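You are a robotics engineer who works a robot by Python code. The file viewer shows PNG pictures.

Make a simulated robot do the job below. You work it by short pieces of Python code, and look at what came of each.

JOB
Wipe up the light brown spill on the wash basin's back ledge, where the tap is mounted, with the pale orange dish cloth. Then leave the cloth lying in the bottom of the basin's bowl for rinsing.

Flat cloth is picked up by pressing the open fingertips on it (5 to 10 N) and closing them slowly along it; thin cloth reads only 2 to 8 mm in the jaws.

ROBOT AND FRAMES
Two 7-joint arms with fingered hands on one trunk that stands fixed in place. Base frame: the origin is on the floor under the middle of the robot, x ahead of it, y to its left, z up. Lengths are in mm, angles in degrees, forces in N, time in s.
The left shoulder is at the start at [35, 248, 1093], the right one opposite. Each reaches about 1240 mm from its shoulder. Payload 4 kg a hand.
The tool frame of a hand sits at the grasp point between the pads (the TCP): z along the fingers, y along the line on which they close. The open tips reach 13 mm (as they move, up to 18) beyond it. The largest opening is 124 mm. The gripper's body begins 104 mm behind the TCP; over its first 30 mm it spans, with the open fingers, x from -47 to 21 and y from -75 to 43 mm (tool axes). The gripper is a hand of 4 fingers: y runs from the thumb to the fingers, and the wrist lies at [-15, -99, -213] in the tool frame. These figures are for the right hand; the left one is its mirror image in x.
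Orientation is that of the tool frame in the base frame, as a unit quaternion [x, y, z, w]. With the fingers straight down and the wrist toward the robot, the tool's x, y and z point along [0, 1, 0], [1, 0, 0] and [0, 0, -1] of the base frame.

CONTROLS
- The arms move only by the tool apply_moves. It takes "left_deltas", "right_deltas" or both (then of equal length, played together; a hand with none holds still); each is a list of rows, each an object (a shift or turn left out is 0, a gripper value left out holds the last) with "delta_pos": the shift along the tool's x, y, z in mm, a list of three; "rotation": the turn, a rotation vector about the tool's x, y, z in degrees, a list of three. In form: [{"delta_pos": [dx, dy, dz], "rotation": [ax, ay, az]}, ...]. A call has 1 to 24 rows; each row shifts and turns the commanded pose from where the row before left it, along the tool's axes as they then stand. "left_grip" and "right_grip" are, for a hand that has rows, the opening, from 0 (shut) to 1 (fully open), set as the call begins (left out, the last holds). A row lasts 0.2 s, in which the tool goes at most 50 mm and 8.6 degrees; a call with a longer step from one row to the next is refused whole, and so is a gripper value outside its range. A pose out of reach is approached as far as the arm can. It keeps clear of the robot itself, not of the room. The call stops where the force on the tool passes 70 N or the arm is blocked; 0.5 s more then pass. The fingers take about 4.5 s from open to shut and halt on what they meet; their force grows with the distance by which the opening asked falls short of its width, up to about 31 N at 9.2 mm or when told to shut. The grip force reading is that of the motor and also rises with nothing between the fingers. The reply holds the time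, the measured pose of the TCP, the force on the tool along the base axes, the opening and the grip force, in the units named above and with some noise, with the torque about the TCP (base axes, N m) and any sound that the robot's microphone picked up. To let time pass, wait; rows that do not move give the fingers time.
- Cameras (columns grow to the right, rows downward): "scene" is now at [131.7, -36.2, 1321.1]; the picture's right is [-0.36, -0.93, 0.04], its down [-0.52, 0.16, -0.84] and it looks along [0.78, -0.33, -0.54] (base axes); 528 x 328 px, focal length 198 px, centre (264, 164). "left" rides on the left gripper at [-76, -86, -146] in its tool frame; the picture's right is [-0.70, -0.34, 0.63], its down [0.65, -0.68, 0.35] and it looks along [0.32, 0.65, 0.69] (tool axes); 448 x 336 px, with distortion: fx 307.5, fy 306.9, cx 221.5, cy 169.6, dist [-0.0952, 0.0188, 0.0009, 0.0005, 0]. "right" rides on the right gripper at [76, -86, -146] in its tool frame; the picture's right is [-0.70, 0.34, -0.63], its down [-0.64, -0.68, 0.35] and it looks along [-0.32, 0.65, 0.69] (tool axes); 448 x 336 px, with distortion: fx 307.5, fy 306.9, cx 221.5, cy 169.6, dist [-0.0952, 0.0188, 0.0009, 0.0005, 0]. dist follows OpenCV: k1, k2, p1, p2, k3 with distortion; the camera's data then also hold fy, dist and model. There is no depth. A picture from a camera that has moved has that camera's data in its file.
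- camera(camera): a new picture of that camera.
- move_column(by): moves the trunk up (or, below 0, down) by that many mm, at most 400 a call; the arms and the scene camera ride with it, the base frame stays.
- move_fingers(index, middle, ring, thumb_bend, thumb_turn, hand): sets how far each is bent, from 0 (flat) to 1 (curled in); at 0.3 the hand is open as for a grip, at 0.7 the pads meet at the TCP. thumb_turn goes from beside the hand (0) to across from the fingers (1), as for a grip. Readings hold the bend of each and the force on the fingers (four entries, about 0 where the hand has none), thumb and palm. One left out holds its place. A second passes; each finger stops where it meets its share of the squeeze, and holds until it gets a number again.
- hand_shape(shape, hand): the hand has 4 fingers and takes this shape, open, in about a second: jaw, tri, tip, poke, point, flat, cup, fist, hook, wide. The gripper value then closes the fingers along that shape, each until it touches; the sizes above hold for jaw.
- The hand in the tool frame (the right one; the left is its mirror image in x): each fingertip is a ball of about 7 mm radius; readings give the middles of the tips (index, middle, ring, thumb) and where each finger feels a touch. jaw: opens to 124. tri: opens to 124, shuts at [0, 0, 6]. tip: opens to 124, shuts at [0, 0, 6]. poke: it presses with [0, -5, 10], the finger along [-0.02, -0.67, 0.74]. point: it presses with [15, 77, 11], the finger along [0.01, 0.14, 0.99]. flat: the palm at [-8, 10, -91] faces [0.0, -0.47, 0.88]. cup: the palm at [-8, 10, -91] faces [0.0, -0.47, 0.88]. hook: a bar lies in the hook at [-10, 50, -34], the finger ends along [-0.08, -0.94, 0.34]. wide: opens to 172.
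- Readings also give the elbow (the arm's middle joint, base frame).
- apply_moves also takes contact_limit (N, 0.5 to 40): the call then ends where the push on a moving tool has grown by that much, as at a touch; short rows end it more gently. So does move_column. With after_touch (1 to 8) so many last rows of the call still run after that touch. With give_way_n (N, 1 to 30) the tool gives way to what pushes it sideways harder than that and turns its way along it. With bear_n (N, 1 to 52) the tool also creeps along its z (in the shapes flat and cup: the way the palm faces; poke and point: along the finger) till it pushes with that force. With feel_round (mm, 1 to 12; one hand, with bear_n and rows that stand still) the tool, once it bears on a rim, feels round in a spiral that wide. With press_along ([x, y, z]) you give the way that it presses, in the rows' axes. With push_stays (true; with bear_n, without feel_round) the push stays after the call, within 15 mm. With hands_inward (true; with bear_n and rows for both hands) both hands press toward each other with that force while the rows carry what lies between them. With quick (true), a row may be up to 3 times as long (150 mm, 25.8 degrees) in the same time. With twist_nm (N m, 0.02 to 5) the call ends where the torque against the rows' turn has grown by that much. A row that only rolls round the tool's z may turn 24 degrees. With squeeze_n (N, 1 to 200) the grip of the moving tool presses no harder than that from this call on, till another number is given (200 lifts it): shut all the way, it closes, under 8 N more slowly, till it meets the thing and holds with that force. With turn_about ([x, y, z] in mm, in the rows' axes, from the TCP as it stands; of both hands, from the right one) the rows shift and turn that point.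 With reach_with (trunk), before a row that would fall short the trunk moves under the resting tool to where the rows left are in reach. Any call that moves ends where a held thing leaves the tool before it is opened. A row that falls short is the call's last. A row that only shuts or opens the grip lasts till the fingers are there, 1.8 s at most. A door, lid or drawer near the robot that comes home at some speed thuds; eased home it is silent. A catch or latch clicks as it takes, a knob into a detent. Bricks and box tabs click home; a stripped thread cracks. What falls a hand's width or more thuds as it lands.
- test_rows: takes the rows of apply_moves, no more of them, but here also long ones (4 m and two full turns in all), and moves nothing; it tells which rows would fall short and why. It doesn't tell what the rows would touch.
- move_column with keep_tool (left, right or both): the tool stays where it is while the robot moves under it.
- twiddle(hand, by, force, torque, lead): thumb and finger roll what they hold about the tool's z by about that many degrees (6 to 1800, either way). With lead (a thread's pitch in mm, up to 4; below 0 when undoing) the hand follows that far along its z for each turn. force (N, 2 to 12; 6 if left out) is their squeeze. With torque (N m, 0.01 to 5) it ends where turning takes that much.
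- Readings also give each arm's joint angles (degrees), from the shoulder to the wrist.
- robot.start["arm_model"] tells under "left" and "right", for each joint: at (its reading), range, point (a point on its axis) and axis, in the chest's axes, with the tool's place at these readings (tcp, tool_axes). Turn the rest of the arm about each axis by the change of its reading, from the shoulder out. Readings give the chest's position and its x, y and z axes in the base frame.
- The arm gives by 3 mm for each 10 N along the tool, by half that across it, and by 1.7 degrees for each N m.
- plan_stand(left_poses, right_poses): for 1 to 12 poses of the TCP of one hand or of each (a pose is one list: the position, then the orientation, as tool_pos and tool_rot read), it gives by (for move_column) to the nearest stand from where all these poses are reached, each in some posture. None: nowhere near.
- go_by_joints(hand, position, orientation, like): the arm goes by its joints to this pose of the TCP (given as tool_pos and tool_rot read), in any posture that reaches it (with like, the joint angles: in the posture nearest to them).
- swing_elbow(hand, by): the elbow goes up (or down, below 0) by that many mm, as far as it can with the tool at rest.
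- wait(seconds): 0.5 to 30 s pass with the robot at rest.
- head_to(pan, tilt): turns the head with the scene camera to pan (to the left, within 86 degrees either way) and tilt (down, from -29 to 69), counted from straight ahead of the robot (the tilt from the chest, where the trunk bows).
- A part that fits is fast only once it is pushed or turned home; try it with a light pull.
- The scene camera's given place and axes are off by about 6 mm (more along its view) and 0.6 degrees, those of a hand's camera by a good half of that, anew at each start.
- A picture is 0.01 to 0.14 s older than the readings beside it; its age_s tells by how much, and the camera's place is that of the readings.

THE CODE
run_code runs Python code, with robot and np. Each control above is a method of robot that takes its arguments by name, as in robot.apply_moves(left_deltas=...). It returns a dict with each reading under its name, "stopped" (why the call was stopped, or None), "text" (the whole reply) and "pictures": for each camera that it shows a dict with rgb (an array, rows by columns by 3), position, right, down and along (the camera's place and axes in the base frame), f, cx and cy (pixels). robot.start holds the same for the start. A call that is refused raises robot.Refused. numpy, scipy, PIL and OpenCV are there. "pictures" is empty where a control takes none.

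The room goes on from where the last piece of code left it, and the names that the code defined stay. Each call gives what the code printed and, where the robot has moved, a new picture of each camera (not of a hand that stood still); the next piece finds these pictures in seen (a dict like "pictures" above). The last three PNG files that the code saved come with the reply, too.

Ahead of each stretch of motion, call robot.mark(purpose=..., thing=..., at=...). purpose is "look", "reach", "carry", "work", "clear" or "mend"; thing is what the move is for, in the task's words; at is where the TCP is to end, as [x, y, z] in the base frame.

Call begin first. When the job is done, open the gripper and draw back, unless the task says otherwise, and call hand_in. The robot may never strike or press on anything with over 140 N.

Request:
begin()

```text
The code runs in /workdir/runs/start0.
clock: 0.0
left_tool_pos: [827.6, 277.3, 1311.6]
left_tool_rot: [0.707, 0.707, 0.002, 0.001]
left_force: [0.1, 0.1, -1.0]
left_moment: [0.03, -0.03, -0.01]
left_grip_width: 123.6
left_finger_force: 0.0
left_shape: jaw
left_bend: [0.3, 0.3, 0.3, 0.3, 0.98]
left_finger forces: [0.1, 0.0, 0.0, 0.0, 0.1, 0.0]
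left_fingertips: [[-8.1, 68.7, 5.0], [9.2, 69.1, 4.7], [26.2, 69.4, 0.6], [0.0, -68.9, 0.7]]
left_joint angles: [99.3, 28.5, -36.9, 79.0, 50.6, -113.1, 27.7]
left_elbow: [501.9, 477.0, 1142.4]
right_tool_pos: [729.1, -338.1, 1301.1]
right_tool_rot: [0.707, 0.707, 0.001, 0.001]
right_force: [-0.1, 0.0, -0.2]
right_moment: [-0.03, -0.01, 0.0]
right_grip_width: 123.7
right_finger_force: 0.0
right_shape: jaw
right_bend: [0.3, 0.3, 0.3, 0.3, 0.98]
right_finger forces: [0.1, 0.1, 0.0, 0.0, 0.0, 0.0]
right_fingertips: [[8.2, 69.1, 4.5], [-9.2, 68.9, 4.2], [-26.2, 70.5, 0.1], [-0.3, -68.7, 1.0]]
right_joint angles: [109.6, 48.5, -57.4, 93.8, 74.6, -104.4, 38.8]
right_elbow: [389.3, -619.6, 1194.8]
trunk travel left (down, up): [-255.0, 223.0]
chest position: [-6.8, -0.5, 1097.4]
chest axes: [[0.9929, -0.0001, -0.1187], [0.0002, 1.0, 0.0006], [0.1187, -0.0007, 0.9929]]
head pan, tilt: [-21.3, 26.2]
at 0 s; pictures: scene, right, left
```

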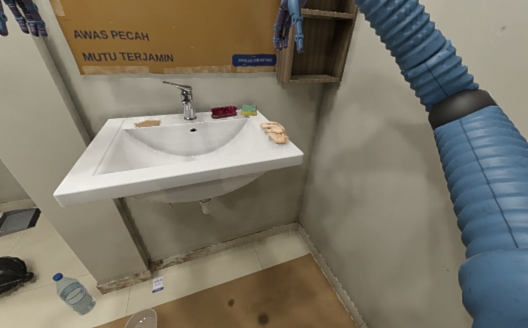

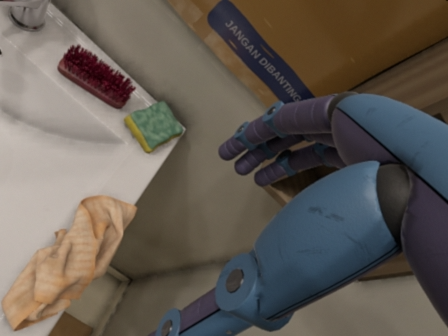

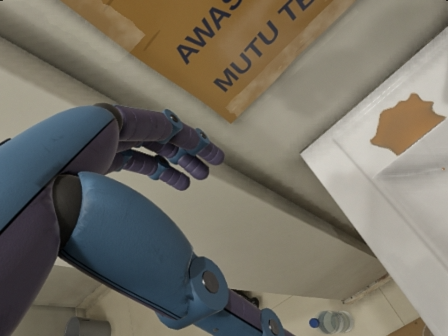

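```python
from PIL import Image
import cv2
S=robot.start
print(S.keys())
for k,p in S['pictures'].items():
    print(k,{a:(b if a!='rgb' else b.shape) for a,b in p.items()})
    Image.fromarray(p['rgb']).resize((p['rgb'].shape[1]*3,p['rgb'].shape[0]*3),Image.LANCZOS).save(k+'0.png')
print(S['arm_model'])
```

```text
dict_keys(['stopped', 'text', 'clock', 'left_tool_pos', 'left_tool_rot', 'left_force', 'left_moment', 'left_grip_width', 'left_finger_force', 'left_shape', 'left_bend', 'left_finger forces', 'left_fingertips', 'left_joint angles', 'left_elbow', 'right_tool_pos', 'right_tool_rot', 'right_force', 'right_moment', 'right_grip_width', 'right_finger_force', 'right_shape', 'right_bend', 'right_finger forces', 'right_fingertips', 'right_joint angles', 'right_elbow', 'trunk travel left (down, up)', 'chest position', 'chest axes', 'head pan, tilt', 'pictures', 'arm_model'])
scene {'position': array([ 131.7,  -36.2, 1321.1]), 'right': array([-0.3615, -0.9314,  0.0426]), 'down': array([-0.5151,  0.1614, -0.8418]), 'along': array([ 0.7772, -0.3262, -0.5381]), 'f': 198.2, 'cx': 264.0, 'cy': 164.0, 'age_s': 0.121, 'rgb': (328, 528, 3)}
right {'position': array([ 641.7, -261.2, 1447. ]), 'right': array([ 0.3359, -0.6966,  0.634 ]), 'down': array([-0.6814, -0.6444, -0.3471]), 'along': array([ 0.6503, -0.3154, -0.6911]), 'f': 307.5, 'cx': 221.5, 'cy': 169.6, 'fy': 306.9, 'dist': array([-0.0952,  0.0188,  0.0009,  0.0005,  0.    ]), 'model': 'radial', 'age_s': 0.1, 'rgb': (336, 448, 3)}
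left {'position': array([ 740.5,  201.2, 1455. ]), 'right': array([-0.3354, -0.696 , -0.635 ]), 'down': array([-0.6823,  0.6442, -0.3456]), 'along': array([ 0.6496,  0.3173, -0.6909]), 'f': 307.5, 'cx': 221.5, 'cy': 169.6, 'fy': 306.9, 'dist': array([-0.0952,  0.0188,  0.0009,  0.0005,  0.    ]), 'model': 'radial', 'age_s': 0.11, 'rgb': (336, 448, 3)}
{'left': {'at': [99.28, 28.47, -36.87, 79.03, 50.56, -113.08, 27.65], 'range': [[-66.0, 170.0], [-23.0, 147.0], [-147.0, 147.0], [2.0, 144.0], [-164.0, 164.0], [-115.0, 115.0], [-172.0, 172.0]], 'point': [[41.4, 163.5, 0.6], [41.4, 248.8, 0.5], [176.8, 323.1, 22.4], [498.3, 477.4, 104.1], [577.0, 432.7, 233.4], [680.3, 293.5, 510.0], [718.4, 293.5, 470.3]], 'axis': [[-0.0001, -1.0, 0.0006], [-0.16, 0.0006, 0.9871], [-0.8677, -0.4768, -0.1404], [0.4725, -0.7036, -0.5307], [-0.3167, 0.4264, -0.8473], [-0.3351, -0.8859, -0.3207], [-0.6922, 0.0006, 0.7217]], 'slides': [False, False, False, False, False, False, False], 'tcp': [804.0, 278.4, 310.0], 'tool_axes': [[0.0002, 1.0, -0.0006], [0.993, -0.0001, 0.1185], [0.1185, -0.0007, -0.993]]}, 'right': {'at': [109.57, 48.49, -57.37, 93.79, 74.62, -104.45, 38.78], 'range': [[-66.0, 170.0], [-23.0, 147.0], [-147.0, 147.0], [2.0, 144.0], [-164.0, 164.0], [-115.0, 115.0], [-172.0, 172.0]], 'point': [[41.4, -162.0, 0.8], [41.4, -247.4, 0.9], [138.8, -364.2, 35.4], [381.4, -616.3, 142.4], [462.4, -549.0, 260.0], [583.9, -351.0, 489.2], [622.0, -351.0, 449.5]], 'axis': [[-0.0001, -1.0, 0.0006], [0.3337, -0.0006, -0.9427], [0.6247, -0.7488, 0.2216], [-0.6617, -0.3569, 0.6594], [0.3724, 0.6068, 0.7022], [0.4519, -0.7794, 0.4339], [0.692, -0.0006, -0.7219]], 'slides': [False, False, False, False, False, False, False], 'tcp': [707.5, -336.1, 289.2], 'tool_axes': [[0.0003, 1.0, -0.0005], [0.993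, -0.0002, 0.1182], [0.1182, -0.0006, -0.993]]}}
at 0 s; pictures: scene0.png, right0.png, left0.png
```

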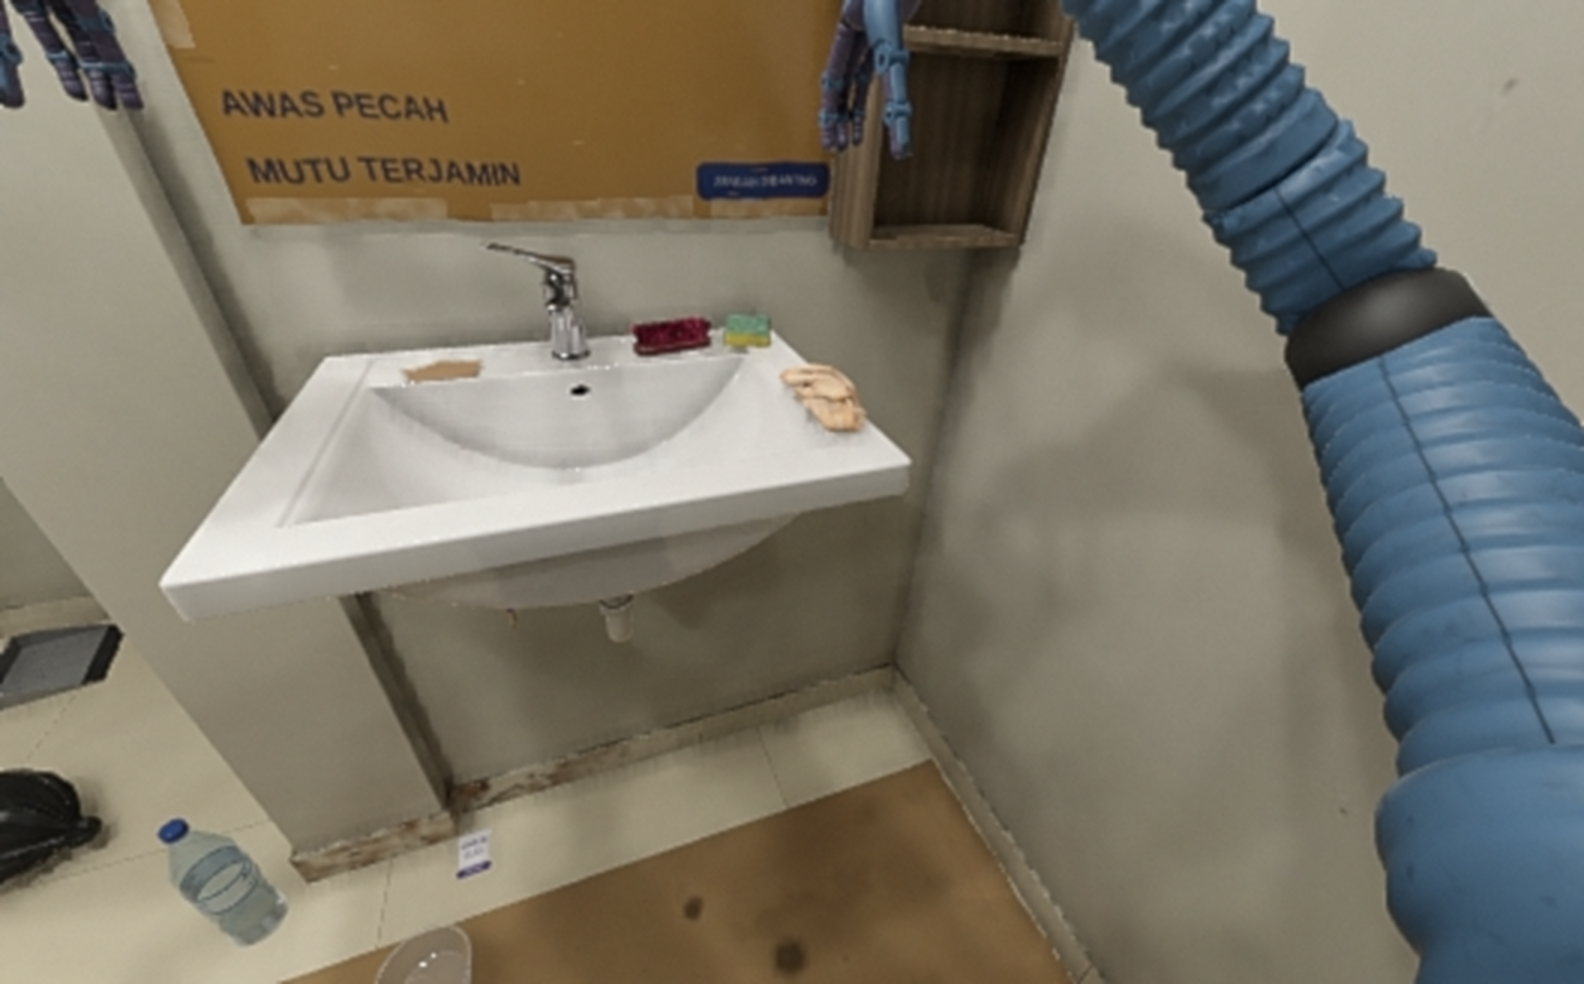

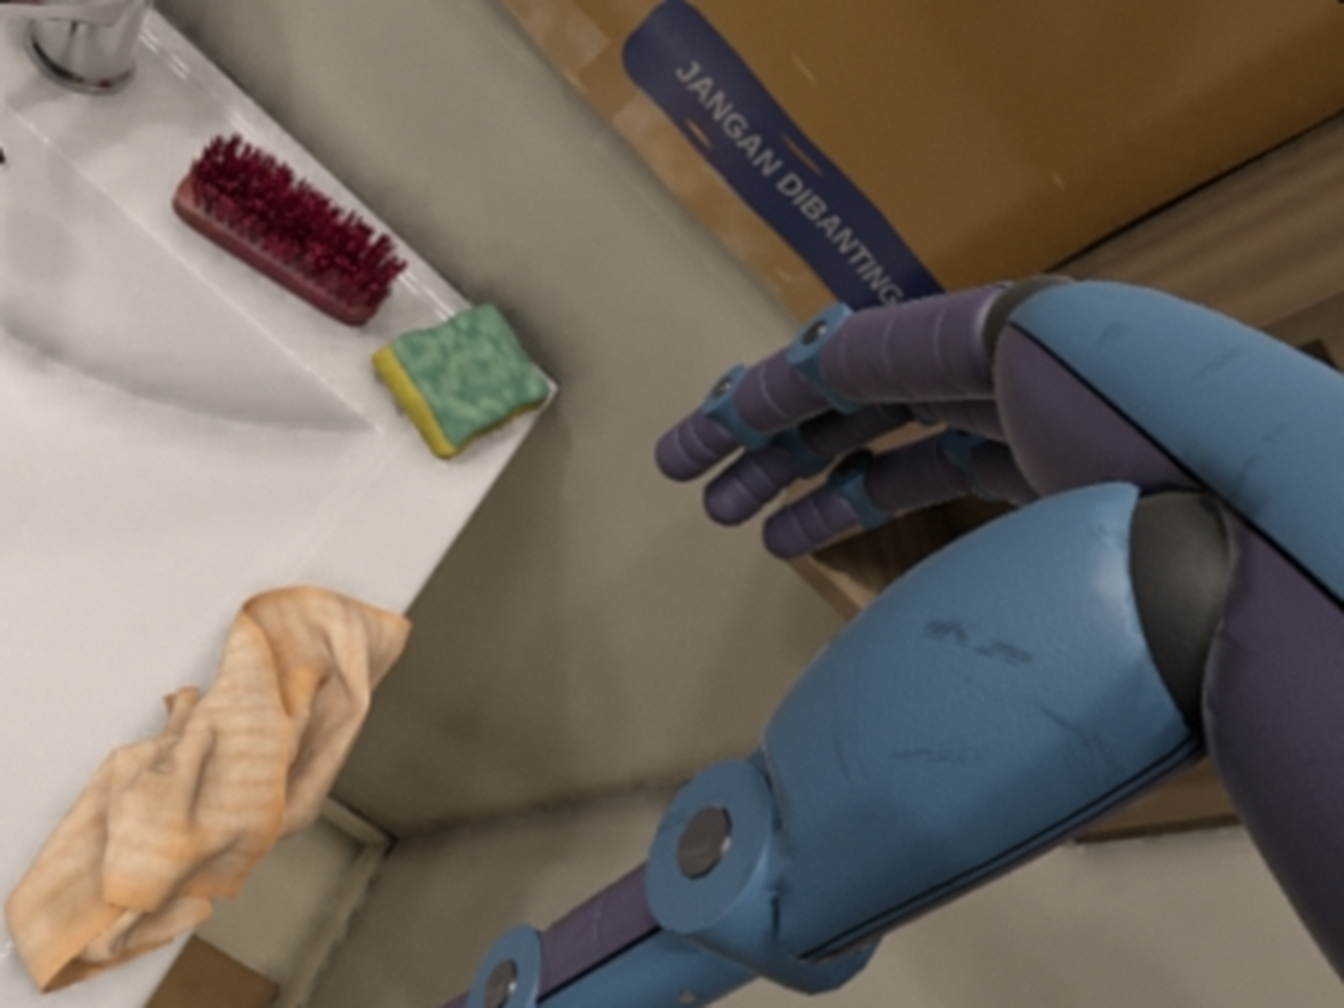

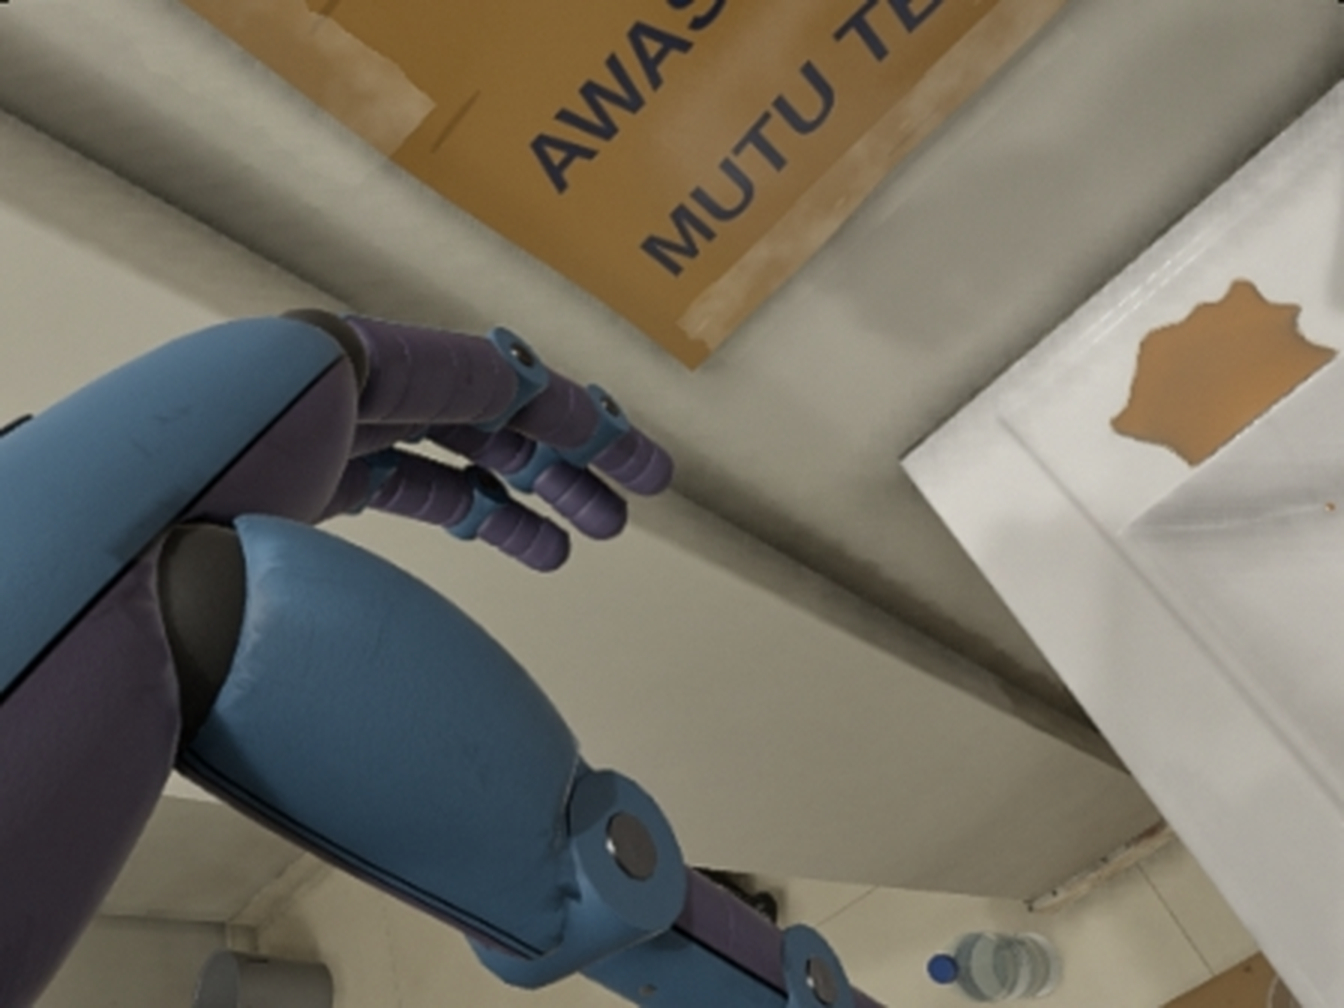

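```python
from scipy.spatial.transform import Rotation as Rot
def ray(p,u,v):
    if 'dist' in p:
        K=np.array([[p['f'],0,p['cx']],[0,p['fy'],p['cy']],[0,0,1]])
        x,y=cv2.undistortPoints(np.array([[[u,v]]],float),K,np.array(p['dist'])).ravel()
    else:
        x=(u-p['cx'])/p['f'];y=(v-p['cy'])/p['f']
    d=x*p['right']+y*p['down']+p['along']
    return np.array(p['position'],float),d/np.linalg.norm(d)
def proj(p,X):
    X=np.atleast_2d(np.array(X,float))-p['position']
    c=np.stack([X@p['right'],X@p['down'],X@p['along']],1)
    if 'dist' in p:
        K=np.array([[p['f'],0,p['cx']],[0,p['fy'],p['cy']],[0,0,1]])
        return cv2.projectPoints(c,np.zeros(3),np.zeros(3),K,np.array(p['dist']))[0].reshape(-1,2)
    return np.stack([p['cx']+p['f']*c[:,0]/c[:,2],p['cy']+p['f']*c[:,1]/c[:,2]],1)
def tri(*rs):
    A=np.zeros((3,3));b=np.zeros(3)
    for o,d in rs:
        M=np.eye(3)-np.outer(d,d);A+=M;b+=M@o
    X=np.linalg.solve(A,b)
    return X.round(1),[round(float(np.linalg.norm(np.cross(X-o,d))),1) for o,d in rs]
def onz(r,z):
    o,d=r;return (o+d*(z-o[2])/d[2]).round(1)
P0=S['pictures']
def r3(k,u,v,P=None,s=3):
    P=P or P0
    return ray(P[k],(u+.5)/s-.5,(v+.5)/s-.5)
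print('back left corner',tri(r3('scene',326,357),r3('left',902,461)))
print('back right corner',tri(r3('scene',774,330),r3('right',558,387)))
print('spill left tip',tri(r3('scene',402,372),r3('left',1112,424)))
print('spill front right',tri(r3('scene',479,376),r3('left',1337,353)))
print('spill front left',tri(r3('scene',412,381),r3('left',1193,465)))
print('cardboard corner',tri(r3('scene',242,224),r3('left',694,372)))
print('sponge front right bottom',tri(r3('scene',769,347),r3('right',446,459)))
print('tap base',tri(r3('scene',571,355),r3('right',82,55)))
print('bowl back right',tri(r3('scene',748,355),r3('right',380,430)))
print('bowl back left',tri(r3('scene',369,388),r3('left',1120,533)))
print('cloth near',tri(r3('scene',845,432),r3('right',45,990)))
print('cloth far left',tri(r3('scene',782,375),r3('right',245,605)))
print('bottle cap',tri(r3('scene',174,829),r3('left',941,968)))
print('room corner',tri(r3('scene',893,662),r3('right',393,838)))
def crop(p,box,s,name):
    im=Image.fromarray(p['rgb']).crop(box);im=im.resize((im.width*s,im.height*s),Image.BICUBIC);im.save(name)
crop(P0['scene'],(40,60,320,220),6,'c1.png')
```

```text
back left corner (array([1049. ,  252.5, 1025.7]), [1.9, 1.9])
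back right corner (array([1051.2, -359.8, 1020.1]), [12.7, 12.7])
spill left tip (array([ 987.7,  159.5, 1018.6]), [2.0, 2.0])
spill front right (array([ 942.7,   68.3, 1020.1]), [3.2, 3.2])
spill front left (array([ 943.9,  144.8, 1020.7]), [4.6, 4.6])
cardboard corner (array([1042.5,  280.1, 1187.6]), [2.1, 2.1])
sponge front right bottom (array([ 950. , -323.4, 1025.7]), [5.1, 5.1])
tap base (array([ 989.7,  -45.2, 1026.5]), [5.4, 5.4])
bowl back right (array([ 938.9, -286.6, 1020.9]), [5.6, 5.6])
bowl back left (array([ 940.4,  190.2, 1018.5]), [4.0, 4.0])
cloth near (array([ 651.1, -313.7, 1029.5]), [1.4, 1.4])
cloth far left (array([ 807.3, -290. , 1039.2]), [5.9, 5.9])
bottle cap (array([951.6, 664.2, 314.9]), [1.7, 1.7])
room corner (array([1042.6, -724.4,   94.1]), [8.2, 8.2])
at 0 s; pictures: c1.png
```

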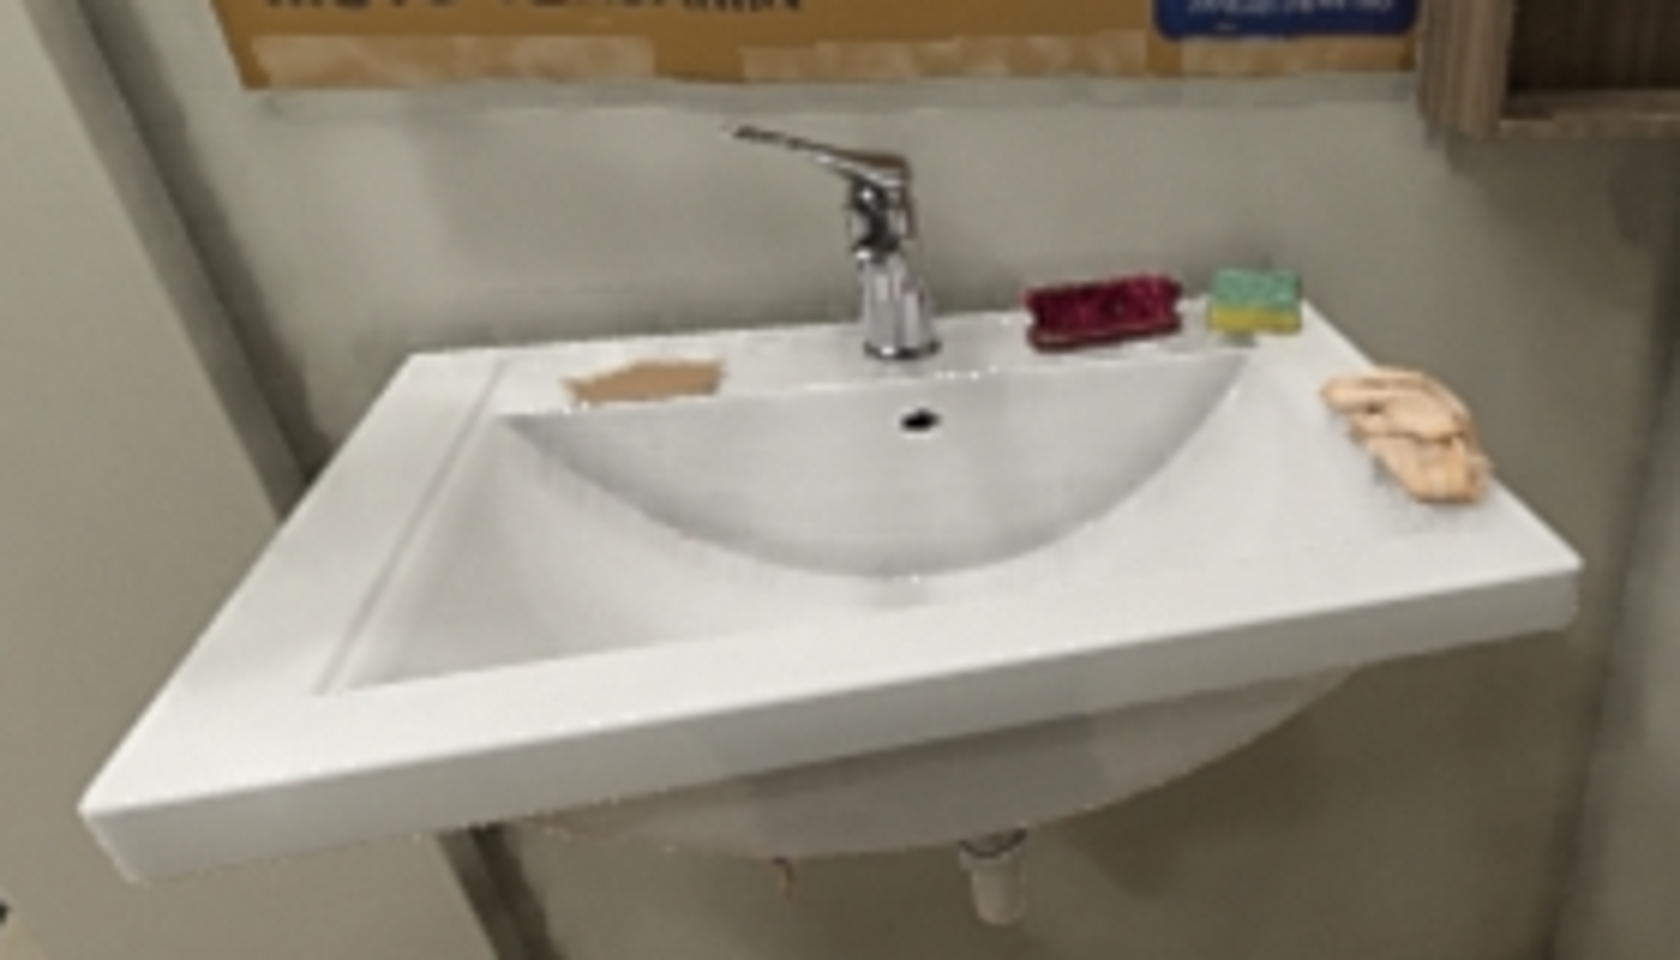

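```python
def avg(cam,n=6):
    ps=[robot.camera(camera=cam)['pictures'][cam] for i in range(n)]
    p=dict(ps[-1]);p['rgb']=np.mean([q['rgb'].astype(float) for q in ps],0).round().astype(np.uint8)
    for k in ['position','right','down','along']: p[k]=np.mean([q[k] for q in ps],0)
    return p
PA={k:avg(k) for k in ['scene','left','right']}
from PIL import ImageDraw
def ortho(p,z,xr,yr,s=2,name=None,grid=50):
    xs=np.arange(xr[1],xr[0],-1/s);ys=np.arange(yr[1],yr[0],-1/s)
    X,Y=np.meshgrid(xs,ys,indexing='ij')
    uv=proj(p,np.stack([X.ravel(),Y.ravel(),np.full(X.size,z)],1)).reshape(X.shape+(2,)).astype(np.float32)
    im=cv2.remap(p['rgb'],uv[...,0],uv[...,1],cv2.INTER_CUBIC)
    I=Image.fromarray(im);d=ImageDraw.Draw(I,'RGBA')
    for x in range(int(np.ceil(xr[0]/grid)*grid),xr[1]+1,grid):
        d.line([(0,(xr[1]-x)*s),(I.width,(xr[1]-x)*s)],fill=(0,0,255,70));d.text((2,(xr[1]-x)*s),str(x),fill=(0,0,255,255))
    for y in range(int(np.ceil(yr[0]/grid)*grid),yr[1]+1,grid):
        d.line([((yr[1]-y)*s,0),((yr[1]-y)*s,I.height)],fill=(0,0,255,70));d.text(((yr[1]-y)*s+2,12),str(y),fill=(0,0,255,255))
    if name:I.save(name)
    return I
ortho(PA['left'],1020,(850,1070),(20,290),4,'o1.png',25)
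ortho(PA['right'],1030,(600,1070),(-420,0),2,'o2.png')
ortho(PA['scene'],1024,(520,1100),(-420,320),2,'o3.png')
o,d=r3('scene',488,246)
for x in [860,880,900,920,940,960,990]: print('lever tip',(o+d*(x-o[0])/d[0]).round())
for nm,uv in dict(top=(565,258),spout=(555,300),bowlbottom=(570,468),drain=(616,600),shelf=(866,248),shelf2=(1022,246),shelfback=(832,242)).items():
    o,d=r3('scene',*uv)
    print(nm,[ (o+d*(x-o[0])/d[0]).round().tolist() for x in [800,850,900,940,990,1050]])
```

```text
lever tip [ 860.   16. 1191.]
lever tip [ 880.   18. 1187.]
lever tip [ 900.   19. 1184.]
lever tip [ 920.   20. 1180.]
lever tip [ 940.   22. 1177.]
lever tip [ 960.   23. 1173.]
lever tip [ 990.   25. 1168.]
top [[800.0, -56.0, 1189.0], [850.0, -57.0, 1179.0], [900.0, -59.0, 1169.0], [940.0, -60.0, 1161.0], [990.0, -61.0, 1151.0], [1050.0, -63.0, 1139.0]]
spout [[800.0, -40.0, 1148.0], [850.0, -40.0, 1135.0], [900.0, -40.0, 1122.0], [940.0, -40.0, 1112.0], [990.0, -41.0, 1099.0], [1050.0, -41.0, 1083.0]]
bowlbottom [[800.0, -25.0, 950.0], [850.0, -24.0, 922.0], [900.0, -23.0, 895.0], [940.0, -22.0, 872.0], [990.0, -21.0, 845.0], [1050.0, -20.0, 811.0]]
drain [[800.0, -53.0, 729.0], [850.0, -54.0, 684.0], [900.0, -55.0, 640.0], [940.0, -57.0, 604.0], [990.0, -58.0, 560.0], [1050.0, -59.0, 507.0]]
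shelf [[800.0, -395.0, 1190.0], [850.0, -422.0, 1180.0], [900.0, -448.0, 1170.0], [940.0, -470.0, 1162.0], [990.0, -497.0, 1152.0], [1050.0, -529.0, 1140.0]]
shelf2 [[800.0, -626.0, 1186.0], [850.0, -670.0, 1176.0], [900.0, -714.0, 1166.0], [940.0, -750.0, 1158.0], [990.0, -794.0, 1148.0], [1050.0, -847.0, 1136.0]]
shelfback [[800.0, -350.0, 1197.0], [850.0, -373.0, 1188.0], [900.0, -397.0, 1179.0], [940.0, -415.0, 1171.0], [990.0, -439.0, 1162.0], [1050.0, -467.0, 1151.0]]
at 0 s; pictures: o1.png, o2.png, o3.png
```

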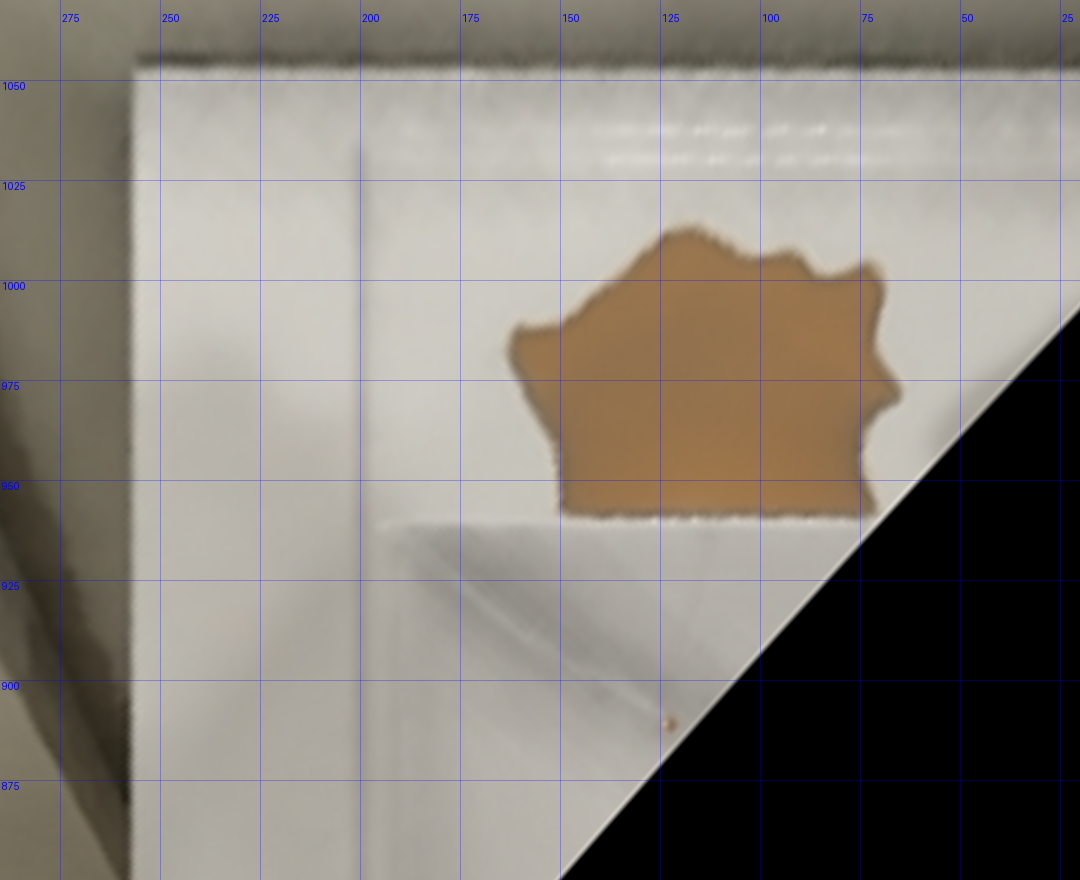

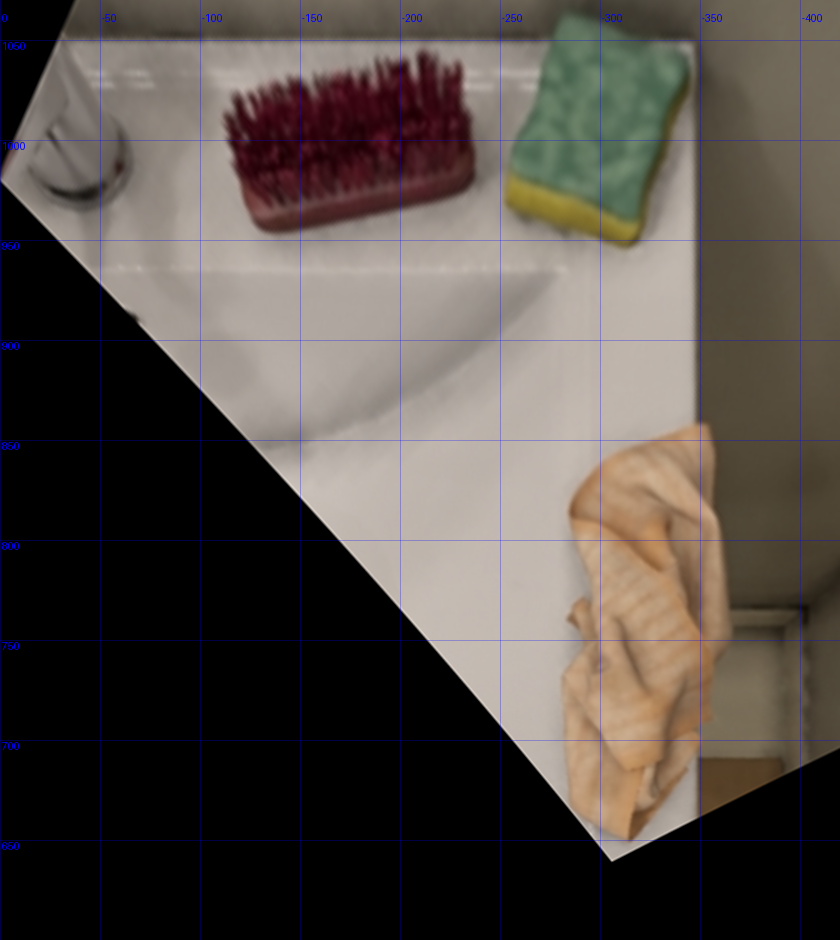

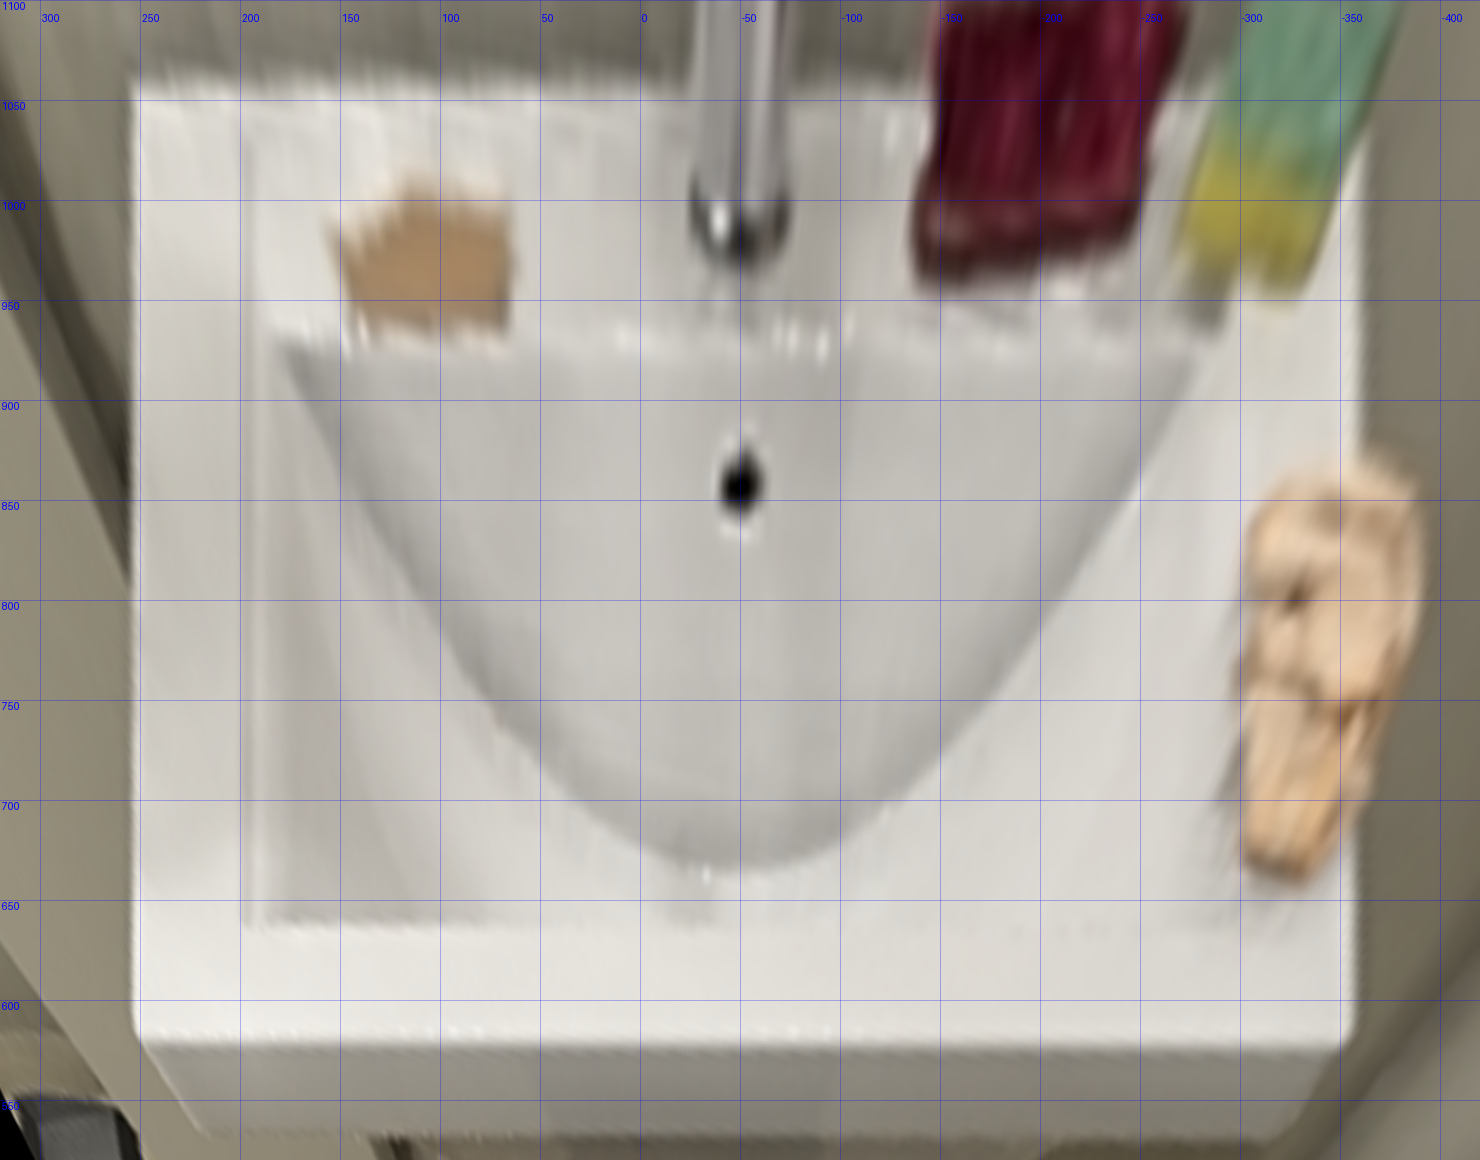

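```python
for uv in [(893,662),(1000,825),(1090,970)]:
    print('skirting top',onz(r3('scene',*uv),94))
for uv in [(893,690),(980,835),(1070,980)]:
    print('floor line',onz(r3('scene',*uv),0))
for uv in [(453,815),(700,750),(305,880),(450,838)]:
    print('floor line back',onz(r3('scene',*uv),0))
R0=Rot.from_matrix(np.array([[0,1,0],[1,0,0],[0,0,-1]]).T)
q0=R0.as_quat().tolist()
poses=[[755,-315,1040]+q0,[1000,170,1035]+q0,[950,70,1035]+q0,[780,-48,940]+q0]
print(robot.plan_stand(right_poses=poses)['text'])
print(robot.test_rows(right_deltas=[{'delta_pos':[23,26,260]},{'delta_pos':[0,0,-150]},{'delta_pos':[450,0,0]},{'delta_pos':[0,230,150]}])['text'])
```

```text
skirting top [1039.8 -732.4   94. ]
skirting top [ 581.1 -728.4   94. ]
skirting top [ 320.5 -717.6   94. ]
floor line [1022.  -736.6    0. ]
floor line [ 612.6 -725.4    0. ]
floor line [ 336.2 -723.1    0. ]
floor line back [1046.3  344.9    0. ]
floor line back [1020.2 -197.2    0. ]
floor line back [1002.2  604.1    0. ]
floor line back [995.  346.8   0. ]
by: None
every row is in reach
right fingertips at the last pose, as now bent (base frame): [[1055.0, 144.0, 1036.0], [1055.0, 127.0, 1036.0], [1056.0, 110.0, 1041.0], [917.0, 136.0, 1040.0]]
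at 0 s; pictures: scene
```

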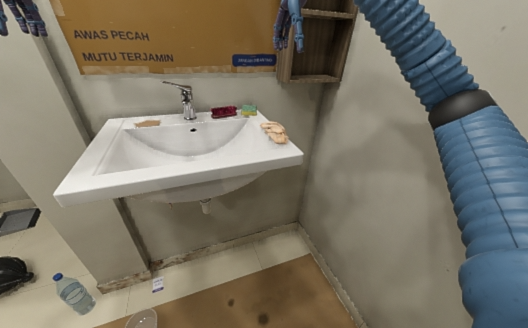

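```python
for p in poses: print(p[:3],robot.plan_stand(right_poses=[p])['text'])
AM=S['arm_model']['right']
def fk(q,cp,ca,AM=AM):
    pts=np.array(AM['point']+[AM['tcp']],float);ax=np.array(AM['axis'],float);T=np.array(AM['tool_axes'],float)
    for i in range(7):
        R=Rot.from_rotvec(ax[i]/np.linalg.norm(ax[i])*np.radians(q[i]-AM['at'][i]))
        pts[i+1:]=R.apply(pts[i+1:]-pts[i])+pts[i]
        if i<6: ax[i+1:]=R.apply(ax[i+1:])
        T=R.apply(T)
    ca=np.array(ca);return pts@ca+np.array(cp),T@ca
pts,T=fk(S['right_joint angles'],S['chest position'],S['chest axes']);print(pts.round(),T.round(2))
from scipy.optimize import least_squares
lo,hi=np.array(AM['range']).T
def ik(pos,R,q,cp,ca,ez=None):
    q=np.array(q,float)
    def f(x):
        pts,T=fk(x,cp,ca)
        e=[*(pts[-1]-pos),*(300*(Rot.from_matrix(T.T)*R.inv()).as_rotvec()),*(0.02*(x-q))]
        if ez is not None:e.append(0.1*(pts[3][2]-ez))
        return e
    s=least_squares(f,np.clip(q,lo+.1,hi-.1),bounds=(lo,hi));pts,T=fk(s.x,cp,ca)
    return s.x,pts,np.linalg.norm(s.fun[:6])
for dz in [0,200]:
    q=S['right_joint angles'];cp=np.array(S['chest position'])+[0,0,dz]
    for p in poses:
        q,pts,e=ik(np.array(p[:3]),R0,q,cp,S['chest axes'])
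        print(dz,p[:3],q.round(),'elbow',pts[3].round(),'wrist',pts[5].round(),round(e,1))
```

```text
[755, -315, 1040] by: 0.0
[1000, 170, 1035] by: None
[950, 70, 1035] by: 0.0
[780, -48, 940] by: 0.0
[[  34. -163. 1093.]
 [  34. -248. 1093.]
 [ 135. -365. 1116.]
 [ 389. -617. 1193.]
 [ 483. -550. 1300.]
 [ 631. -352. 1514.]
 [ 664. -352. 1470.]
 [ 730. -337. 1301.]] [[ 0.  1.  0.]
 [ 1. -0.  0.]
 [ 0.  0. -1.]]
0 [755, -315, 1040] [ 91.  56. -63. 108.  65. -87.  47.] elbow [ 354. -659. 1075.] wrist [ 656. -330. 1253.] 0.0
0 [1000, 170, 1035] [101.  -7. -74.  39.  54. -77.  45.] elbow [ 544. -151. 1144.] wrist [ 901.  155. 1248.] 0.0
0 [950, 70, 1035] [ 99.  10. -73.  65.  55. -83.  52.] elbow [ 552. -300. 1119.] wrist [ 851.   55. 1248.] 0.0
0 [780, -48, 940] [ 90.  32. -74. 104.  52. -89.  67.] elbow [ 492. -492. 1045.] wrist [ 681.  -63. 1153.] 0.0
200 [755, -315, 1040] [ 77.  58. -70. 111.  53. -73.  53.] elbow [ 322. -673. 1203.] wrist [ 656. -330. 1253.] 0.0
200 [1000, 170, 1035] [ 89.  -5. -76.  43.  46. -69.  51.] elbow [ 545. -169. 1228.] wrist [ 901.  155. 1248.] 0.0
200 [950, 70, 1035] [ 86.  11. -76.  68.  45. -75.  57.] elbow [ 544. -313. 1205.] wrist [ 851.   55. 1248.] 0.0
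200 [780, -48, 940] [ 76.  32. -79. 102.  38. -79.  70.] elbow [ 467. -494. 1137.] wrist [ 681.  -63. 1153.] 0.0
at 0 s; pictures: scene
```

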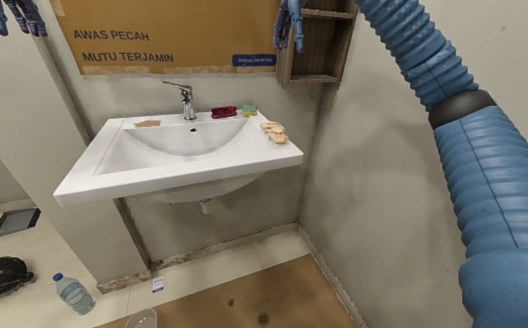

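```python
last=S
def pose(r=None):
    r=r or last
    return np.array(r['right_tool_pos'],float),Rot.from_quat(r['right_tool_rot'])
def mkrows(wps,step=40,astep=7,start=None):
    p,R=start or pose();rows=[]
    for w in wps:
        P,Q=np.array(w[0],float),w[1];st=w[2] if len(w)>2 else step
        rv=(R.inv()*Q).as_rotvec()
        n=int(max(1,np.ceil(np.linalg.norm(P-p)/st),np.ceil(np.degrees(np.linalg.norm(rv))/astep)))
        for i in range(n):
            Ri=R*Rot.from_rotvec(rv*i/n)
            rows.append({'delta_pos':Ri.inv().apply((P-p)/n).tolist(),'rotation':np.degrees(rv/n).tolist()})
        p,R=P,Q
    return rows
def show(r):
    global last;last=r
    print('stopped',r['stopped'])
    for k in r:
        if k.startswith('right_') or k in('clock','chest position','chest axes','sound'):print(' ',k,r[k])
def go(wps,step=40,astep=7,extra=0,**kw):
    rows=mkrows(wps,step,astep)+[{'delta_pos':[0,0,0]}]*extra
    r=robot.apply_moves(right_deltas=rows,**kw);show(r);return r
robot.mark(purpose='reach',thing='pale orange dish cloth',at=[755,-314,1040])
r=go([([748,-316,1180],R0)],step=30,right_grip=0.8)
print(r['text'])
```

```text
stopped None
  clock 2.0
  right_tool_pos [748.9, -315.4, 1178.0]
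  right_tool_rot [0.707, 0.707, 0.001, 0.0]
  right_force [0.4, -0.3, -0.2]
  right_moment [0.0, 0.0, -0.01]
  right_grip_width 99.4
  right_finger_force 0.1
  right_shape jaw
  right_bend [0.38, 0.38, 0.38, 0.38, 0.99]
  right_finger forces [0.0, 0.0, 0.0, 0.0, 0.0, 0.0]
  right_fingertips [[8.5, 56.1, 5.2], [-10.1, 55.8, 5.0], [-24.8, 57.6, 0.1], [0.3, -58.1, 4.6]]
  right_joint angles [100.3, 51.3, -59.4, 101.6, 70.7, -96.9, 43.6]
  right_elbow [380.8, -634.0, 1134.8]
  chest position [-6.7, -0.5, 1097.3]
  chest axes [[0.9929, 0.0001, -0.1189], [0.0, 1.0, 0.0007], [0.1189, -0.0007, 0.9929]]
clock: 2.0
left_tool_pos: [828.0, 277.6, 1311.5]
left_tool_rot: [0.707, 0.707, 0.002, 0.0]
left_force: [-0.3, -1.2, 0.3]
left_moment: [-0.01, -0.01, 0.01]
left_grip_width: 123.6
left_finger_force: 0.1
left_shape: jaw
left_bend: [0.3, 0.3, 0.3, 0.3, 0.98]
left_finger forces: [0.0, 0.0, 0.1, 0.0, 0.0, 0.0]
left_fingertips: [[-8.1, 68.7, 5.0], [9.2, 69.1, 4.7], [26.2, 69.4, 0.6], [0.0, -68.9, 0.7]]
left_joint angles: [99.3, 28.5, -36.9, 79.0, 50.5, -113.0, 27.6]
left_elbow: [501.9, 477.0, 1142.4]
right_tool_pos: [748.9, -315.4, 1178.0]
right_tool_rot: [0.707, 0.707, 0.001, 0.0]
right_force: [0.4, -0.3, -0.2]
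right_moment: [0.0, 0.0, -0.01]
right_grip_width: 99.4
right_finger_force: 0.1
right_shape: jaw
right_bend: [0.38, 0.38, 0.38, 0.38, 0.99]
right_finger forces: [0.0, 0.0, 0.0, 0.0, 0.0, 0.0]
right_fingertips: [[8.5, 56.1, 5.2], [-10.1, 55.8, 5.0], [-24.8, 57.6, 0.1], [0.3, -58.1, 4.6]]
right_joint angles: [100.3, 51.3, -59.4, 101.6, 70.7, -96.9, 43.6]
right_elbow: [380.8, -634.0, 1134.8]
right joints allow a turn about the tool's z of: [140.0, -170.0]
trunk travel left (down, up): [-255.0, 223.0]
chest position: [-6.7, -0.5, 1097.3]
chest axes: [[0.9929, 0.0001, -0.1189], [0.0, 1.0, 0.0007], [0.1189, -0.0007, 0.9929]]
head pan, tilt: [-21.3, 26.2]
at 2 s; pictures: scene, right
```

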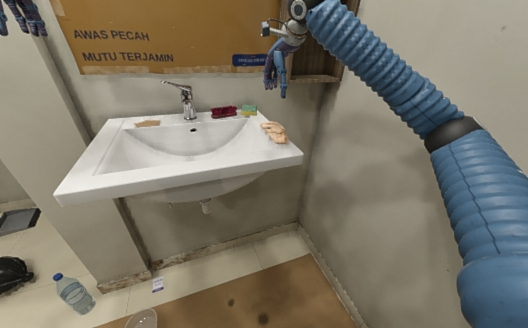

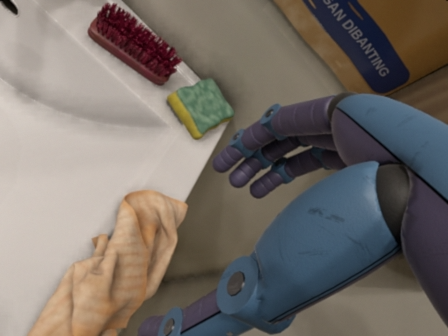

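```python
PB={k:avg(k,4) for k in ['scene','right']}
crop(PB['right'],(0,0,448,336),3,'r1.png')
# plane sweep between the two hand-camera views
def patch(p,c,z,h=14):
    xs=np.arange(-h,h+1,1.);X,Y=np.meshgrid(xs+c[0],xs+c[1],indexing='ij')
    uv=proj(p,np.stack([X.ravel(),Y.ravel(),np.full(X.size,z)],1)).reshape(X.shape+(2,)).astype(np.float32)
    a=cv2.remap(p['rgb'].astype(np.float32),uv[...,0],uv[...,1],cv2.INTER_LINEAR);a=a-a.mean((0,1));return a/np.linalg.norm(a)
def sweep(pa,pb,c,zs=np.arange(990,1090,1.)):
    s=[(patch(pa,c,z)*patch(pb,c,z)).sum() for z in zs];i=np.argmax(s);return zs[i],round(float(s[i]),2)
for c in [(900,-348),(950,-315),(960,-135),(850,-345),(810,-290),(800,-320),(780,-330),(760,-290),(750,-310),(740,-300),(760,-345),(730,-325)]:
    print(c,sweep(PA['right'],PB['right'],c))
a=ortho(PA['right'],1040,(620,900),(-400,-240),3,None,20);b=ortho(PB['right'],1040,(620,900),(-400,-240),3,None,20)
I=Image.new('RGB',(a.width*2,a.height));I.paste(a,(0,0));I.paste(b,(a.width,0));I.save('o1.png')
crop(PB['scene'],(230,0,340,170),6,'c1.png')
p,R=pose();print(proj(PB['scene'],R.apply(last['right_fingertips'])+p), proj(PB['right'],R.apply(last['right_fingertips'])+p))
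```

```text
(900, -348) (np.float64(1043.0), 1.0)
(950, -315) (np.float64(1024.0), 0.91)
(960, -135) (np.float64(1020.0), 0.93)
(850, -345) (np.float64(1040.0), 0.99)
(810, -290) (np.float64(1066.0), 0.91)
(800, -320) (np.float64(1051.0), 0.92)
(780, -330) (np.float64(1051.0), 0.84)
(760, -290) (np.float64(1071.0), 0.87)
(750, -310) (np.float64(1078.0), 0.69)
(740, -300) (np.float64(1081.0), 0.81)
(760, -345) (np.float64(1059.0), 0.86)
(730, -325) (np.float64(1077.0), 0.89)
[[264.74879348  87.74421105]
 [269.70346894  87.52121477]
 [273.42659855  85.81446825]
 [280.88605938  95.59647144]] [[219.19173953 166.15515759]
 [236.99405715 182.79597883]
 [255.66343066 191.48790902]
 [152.68728819 332.44069489]]
at 2 s; pictures: r1.png, o1.png, c1.png
```

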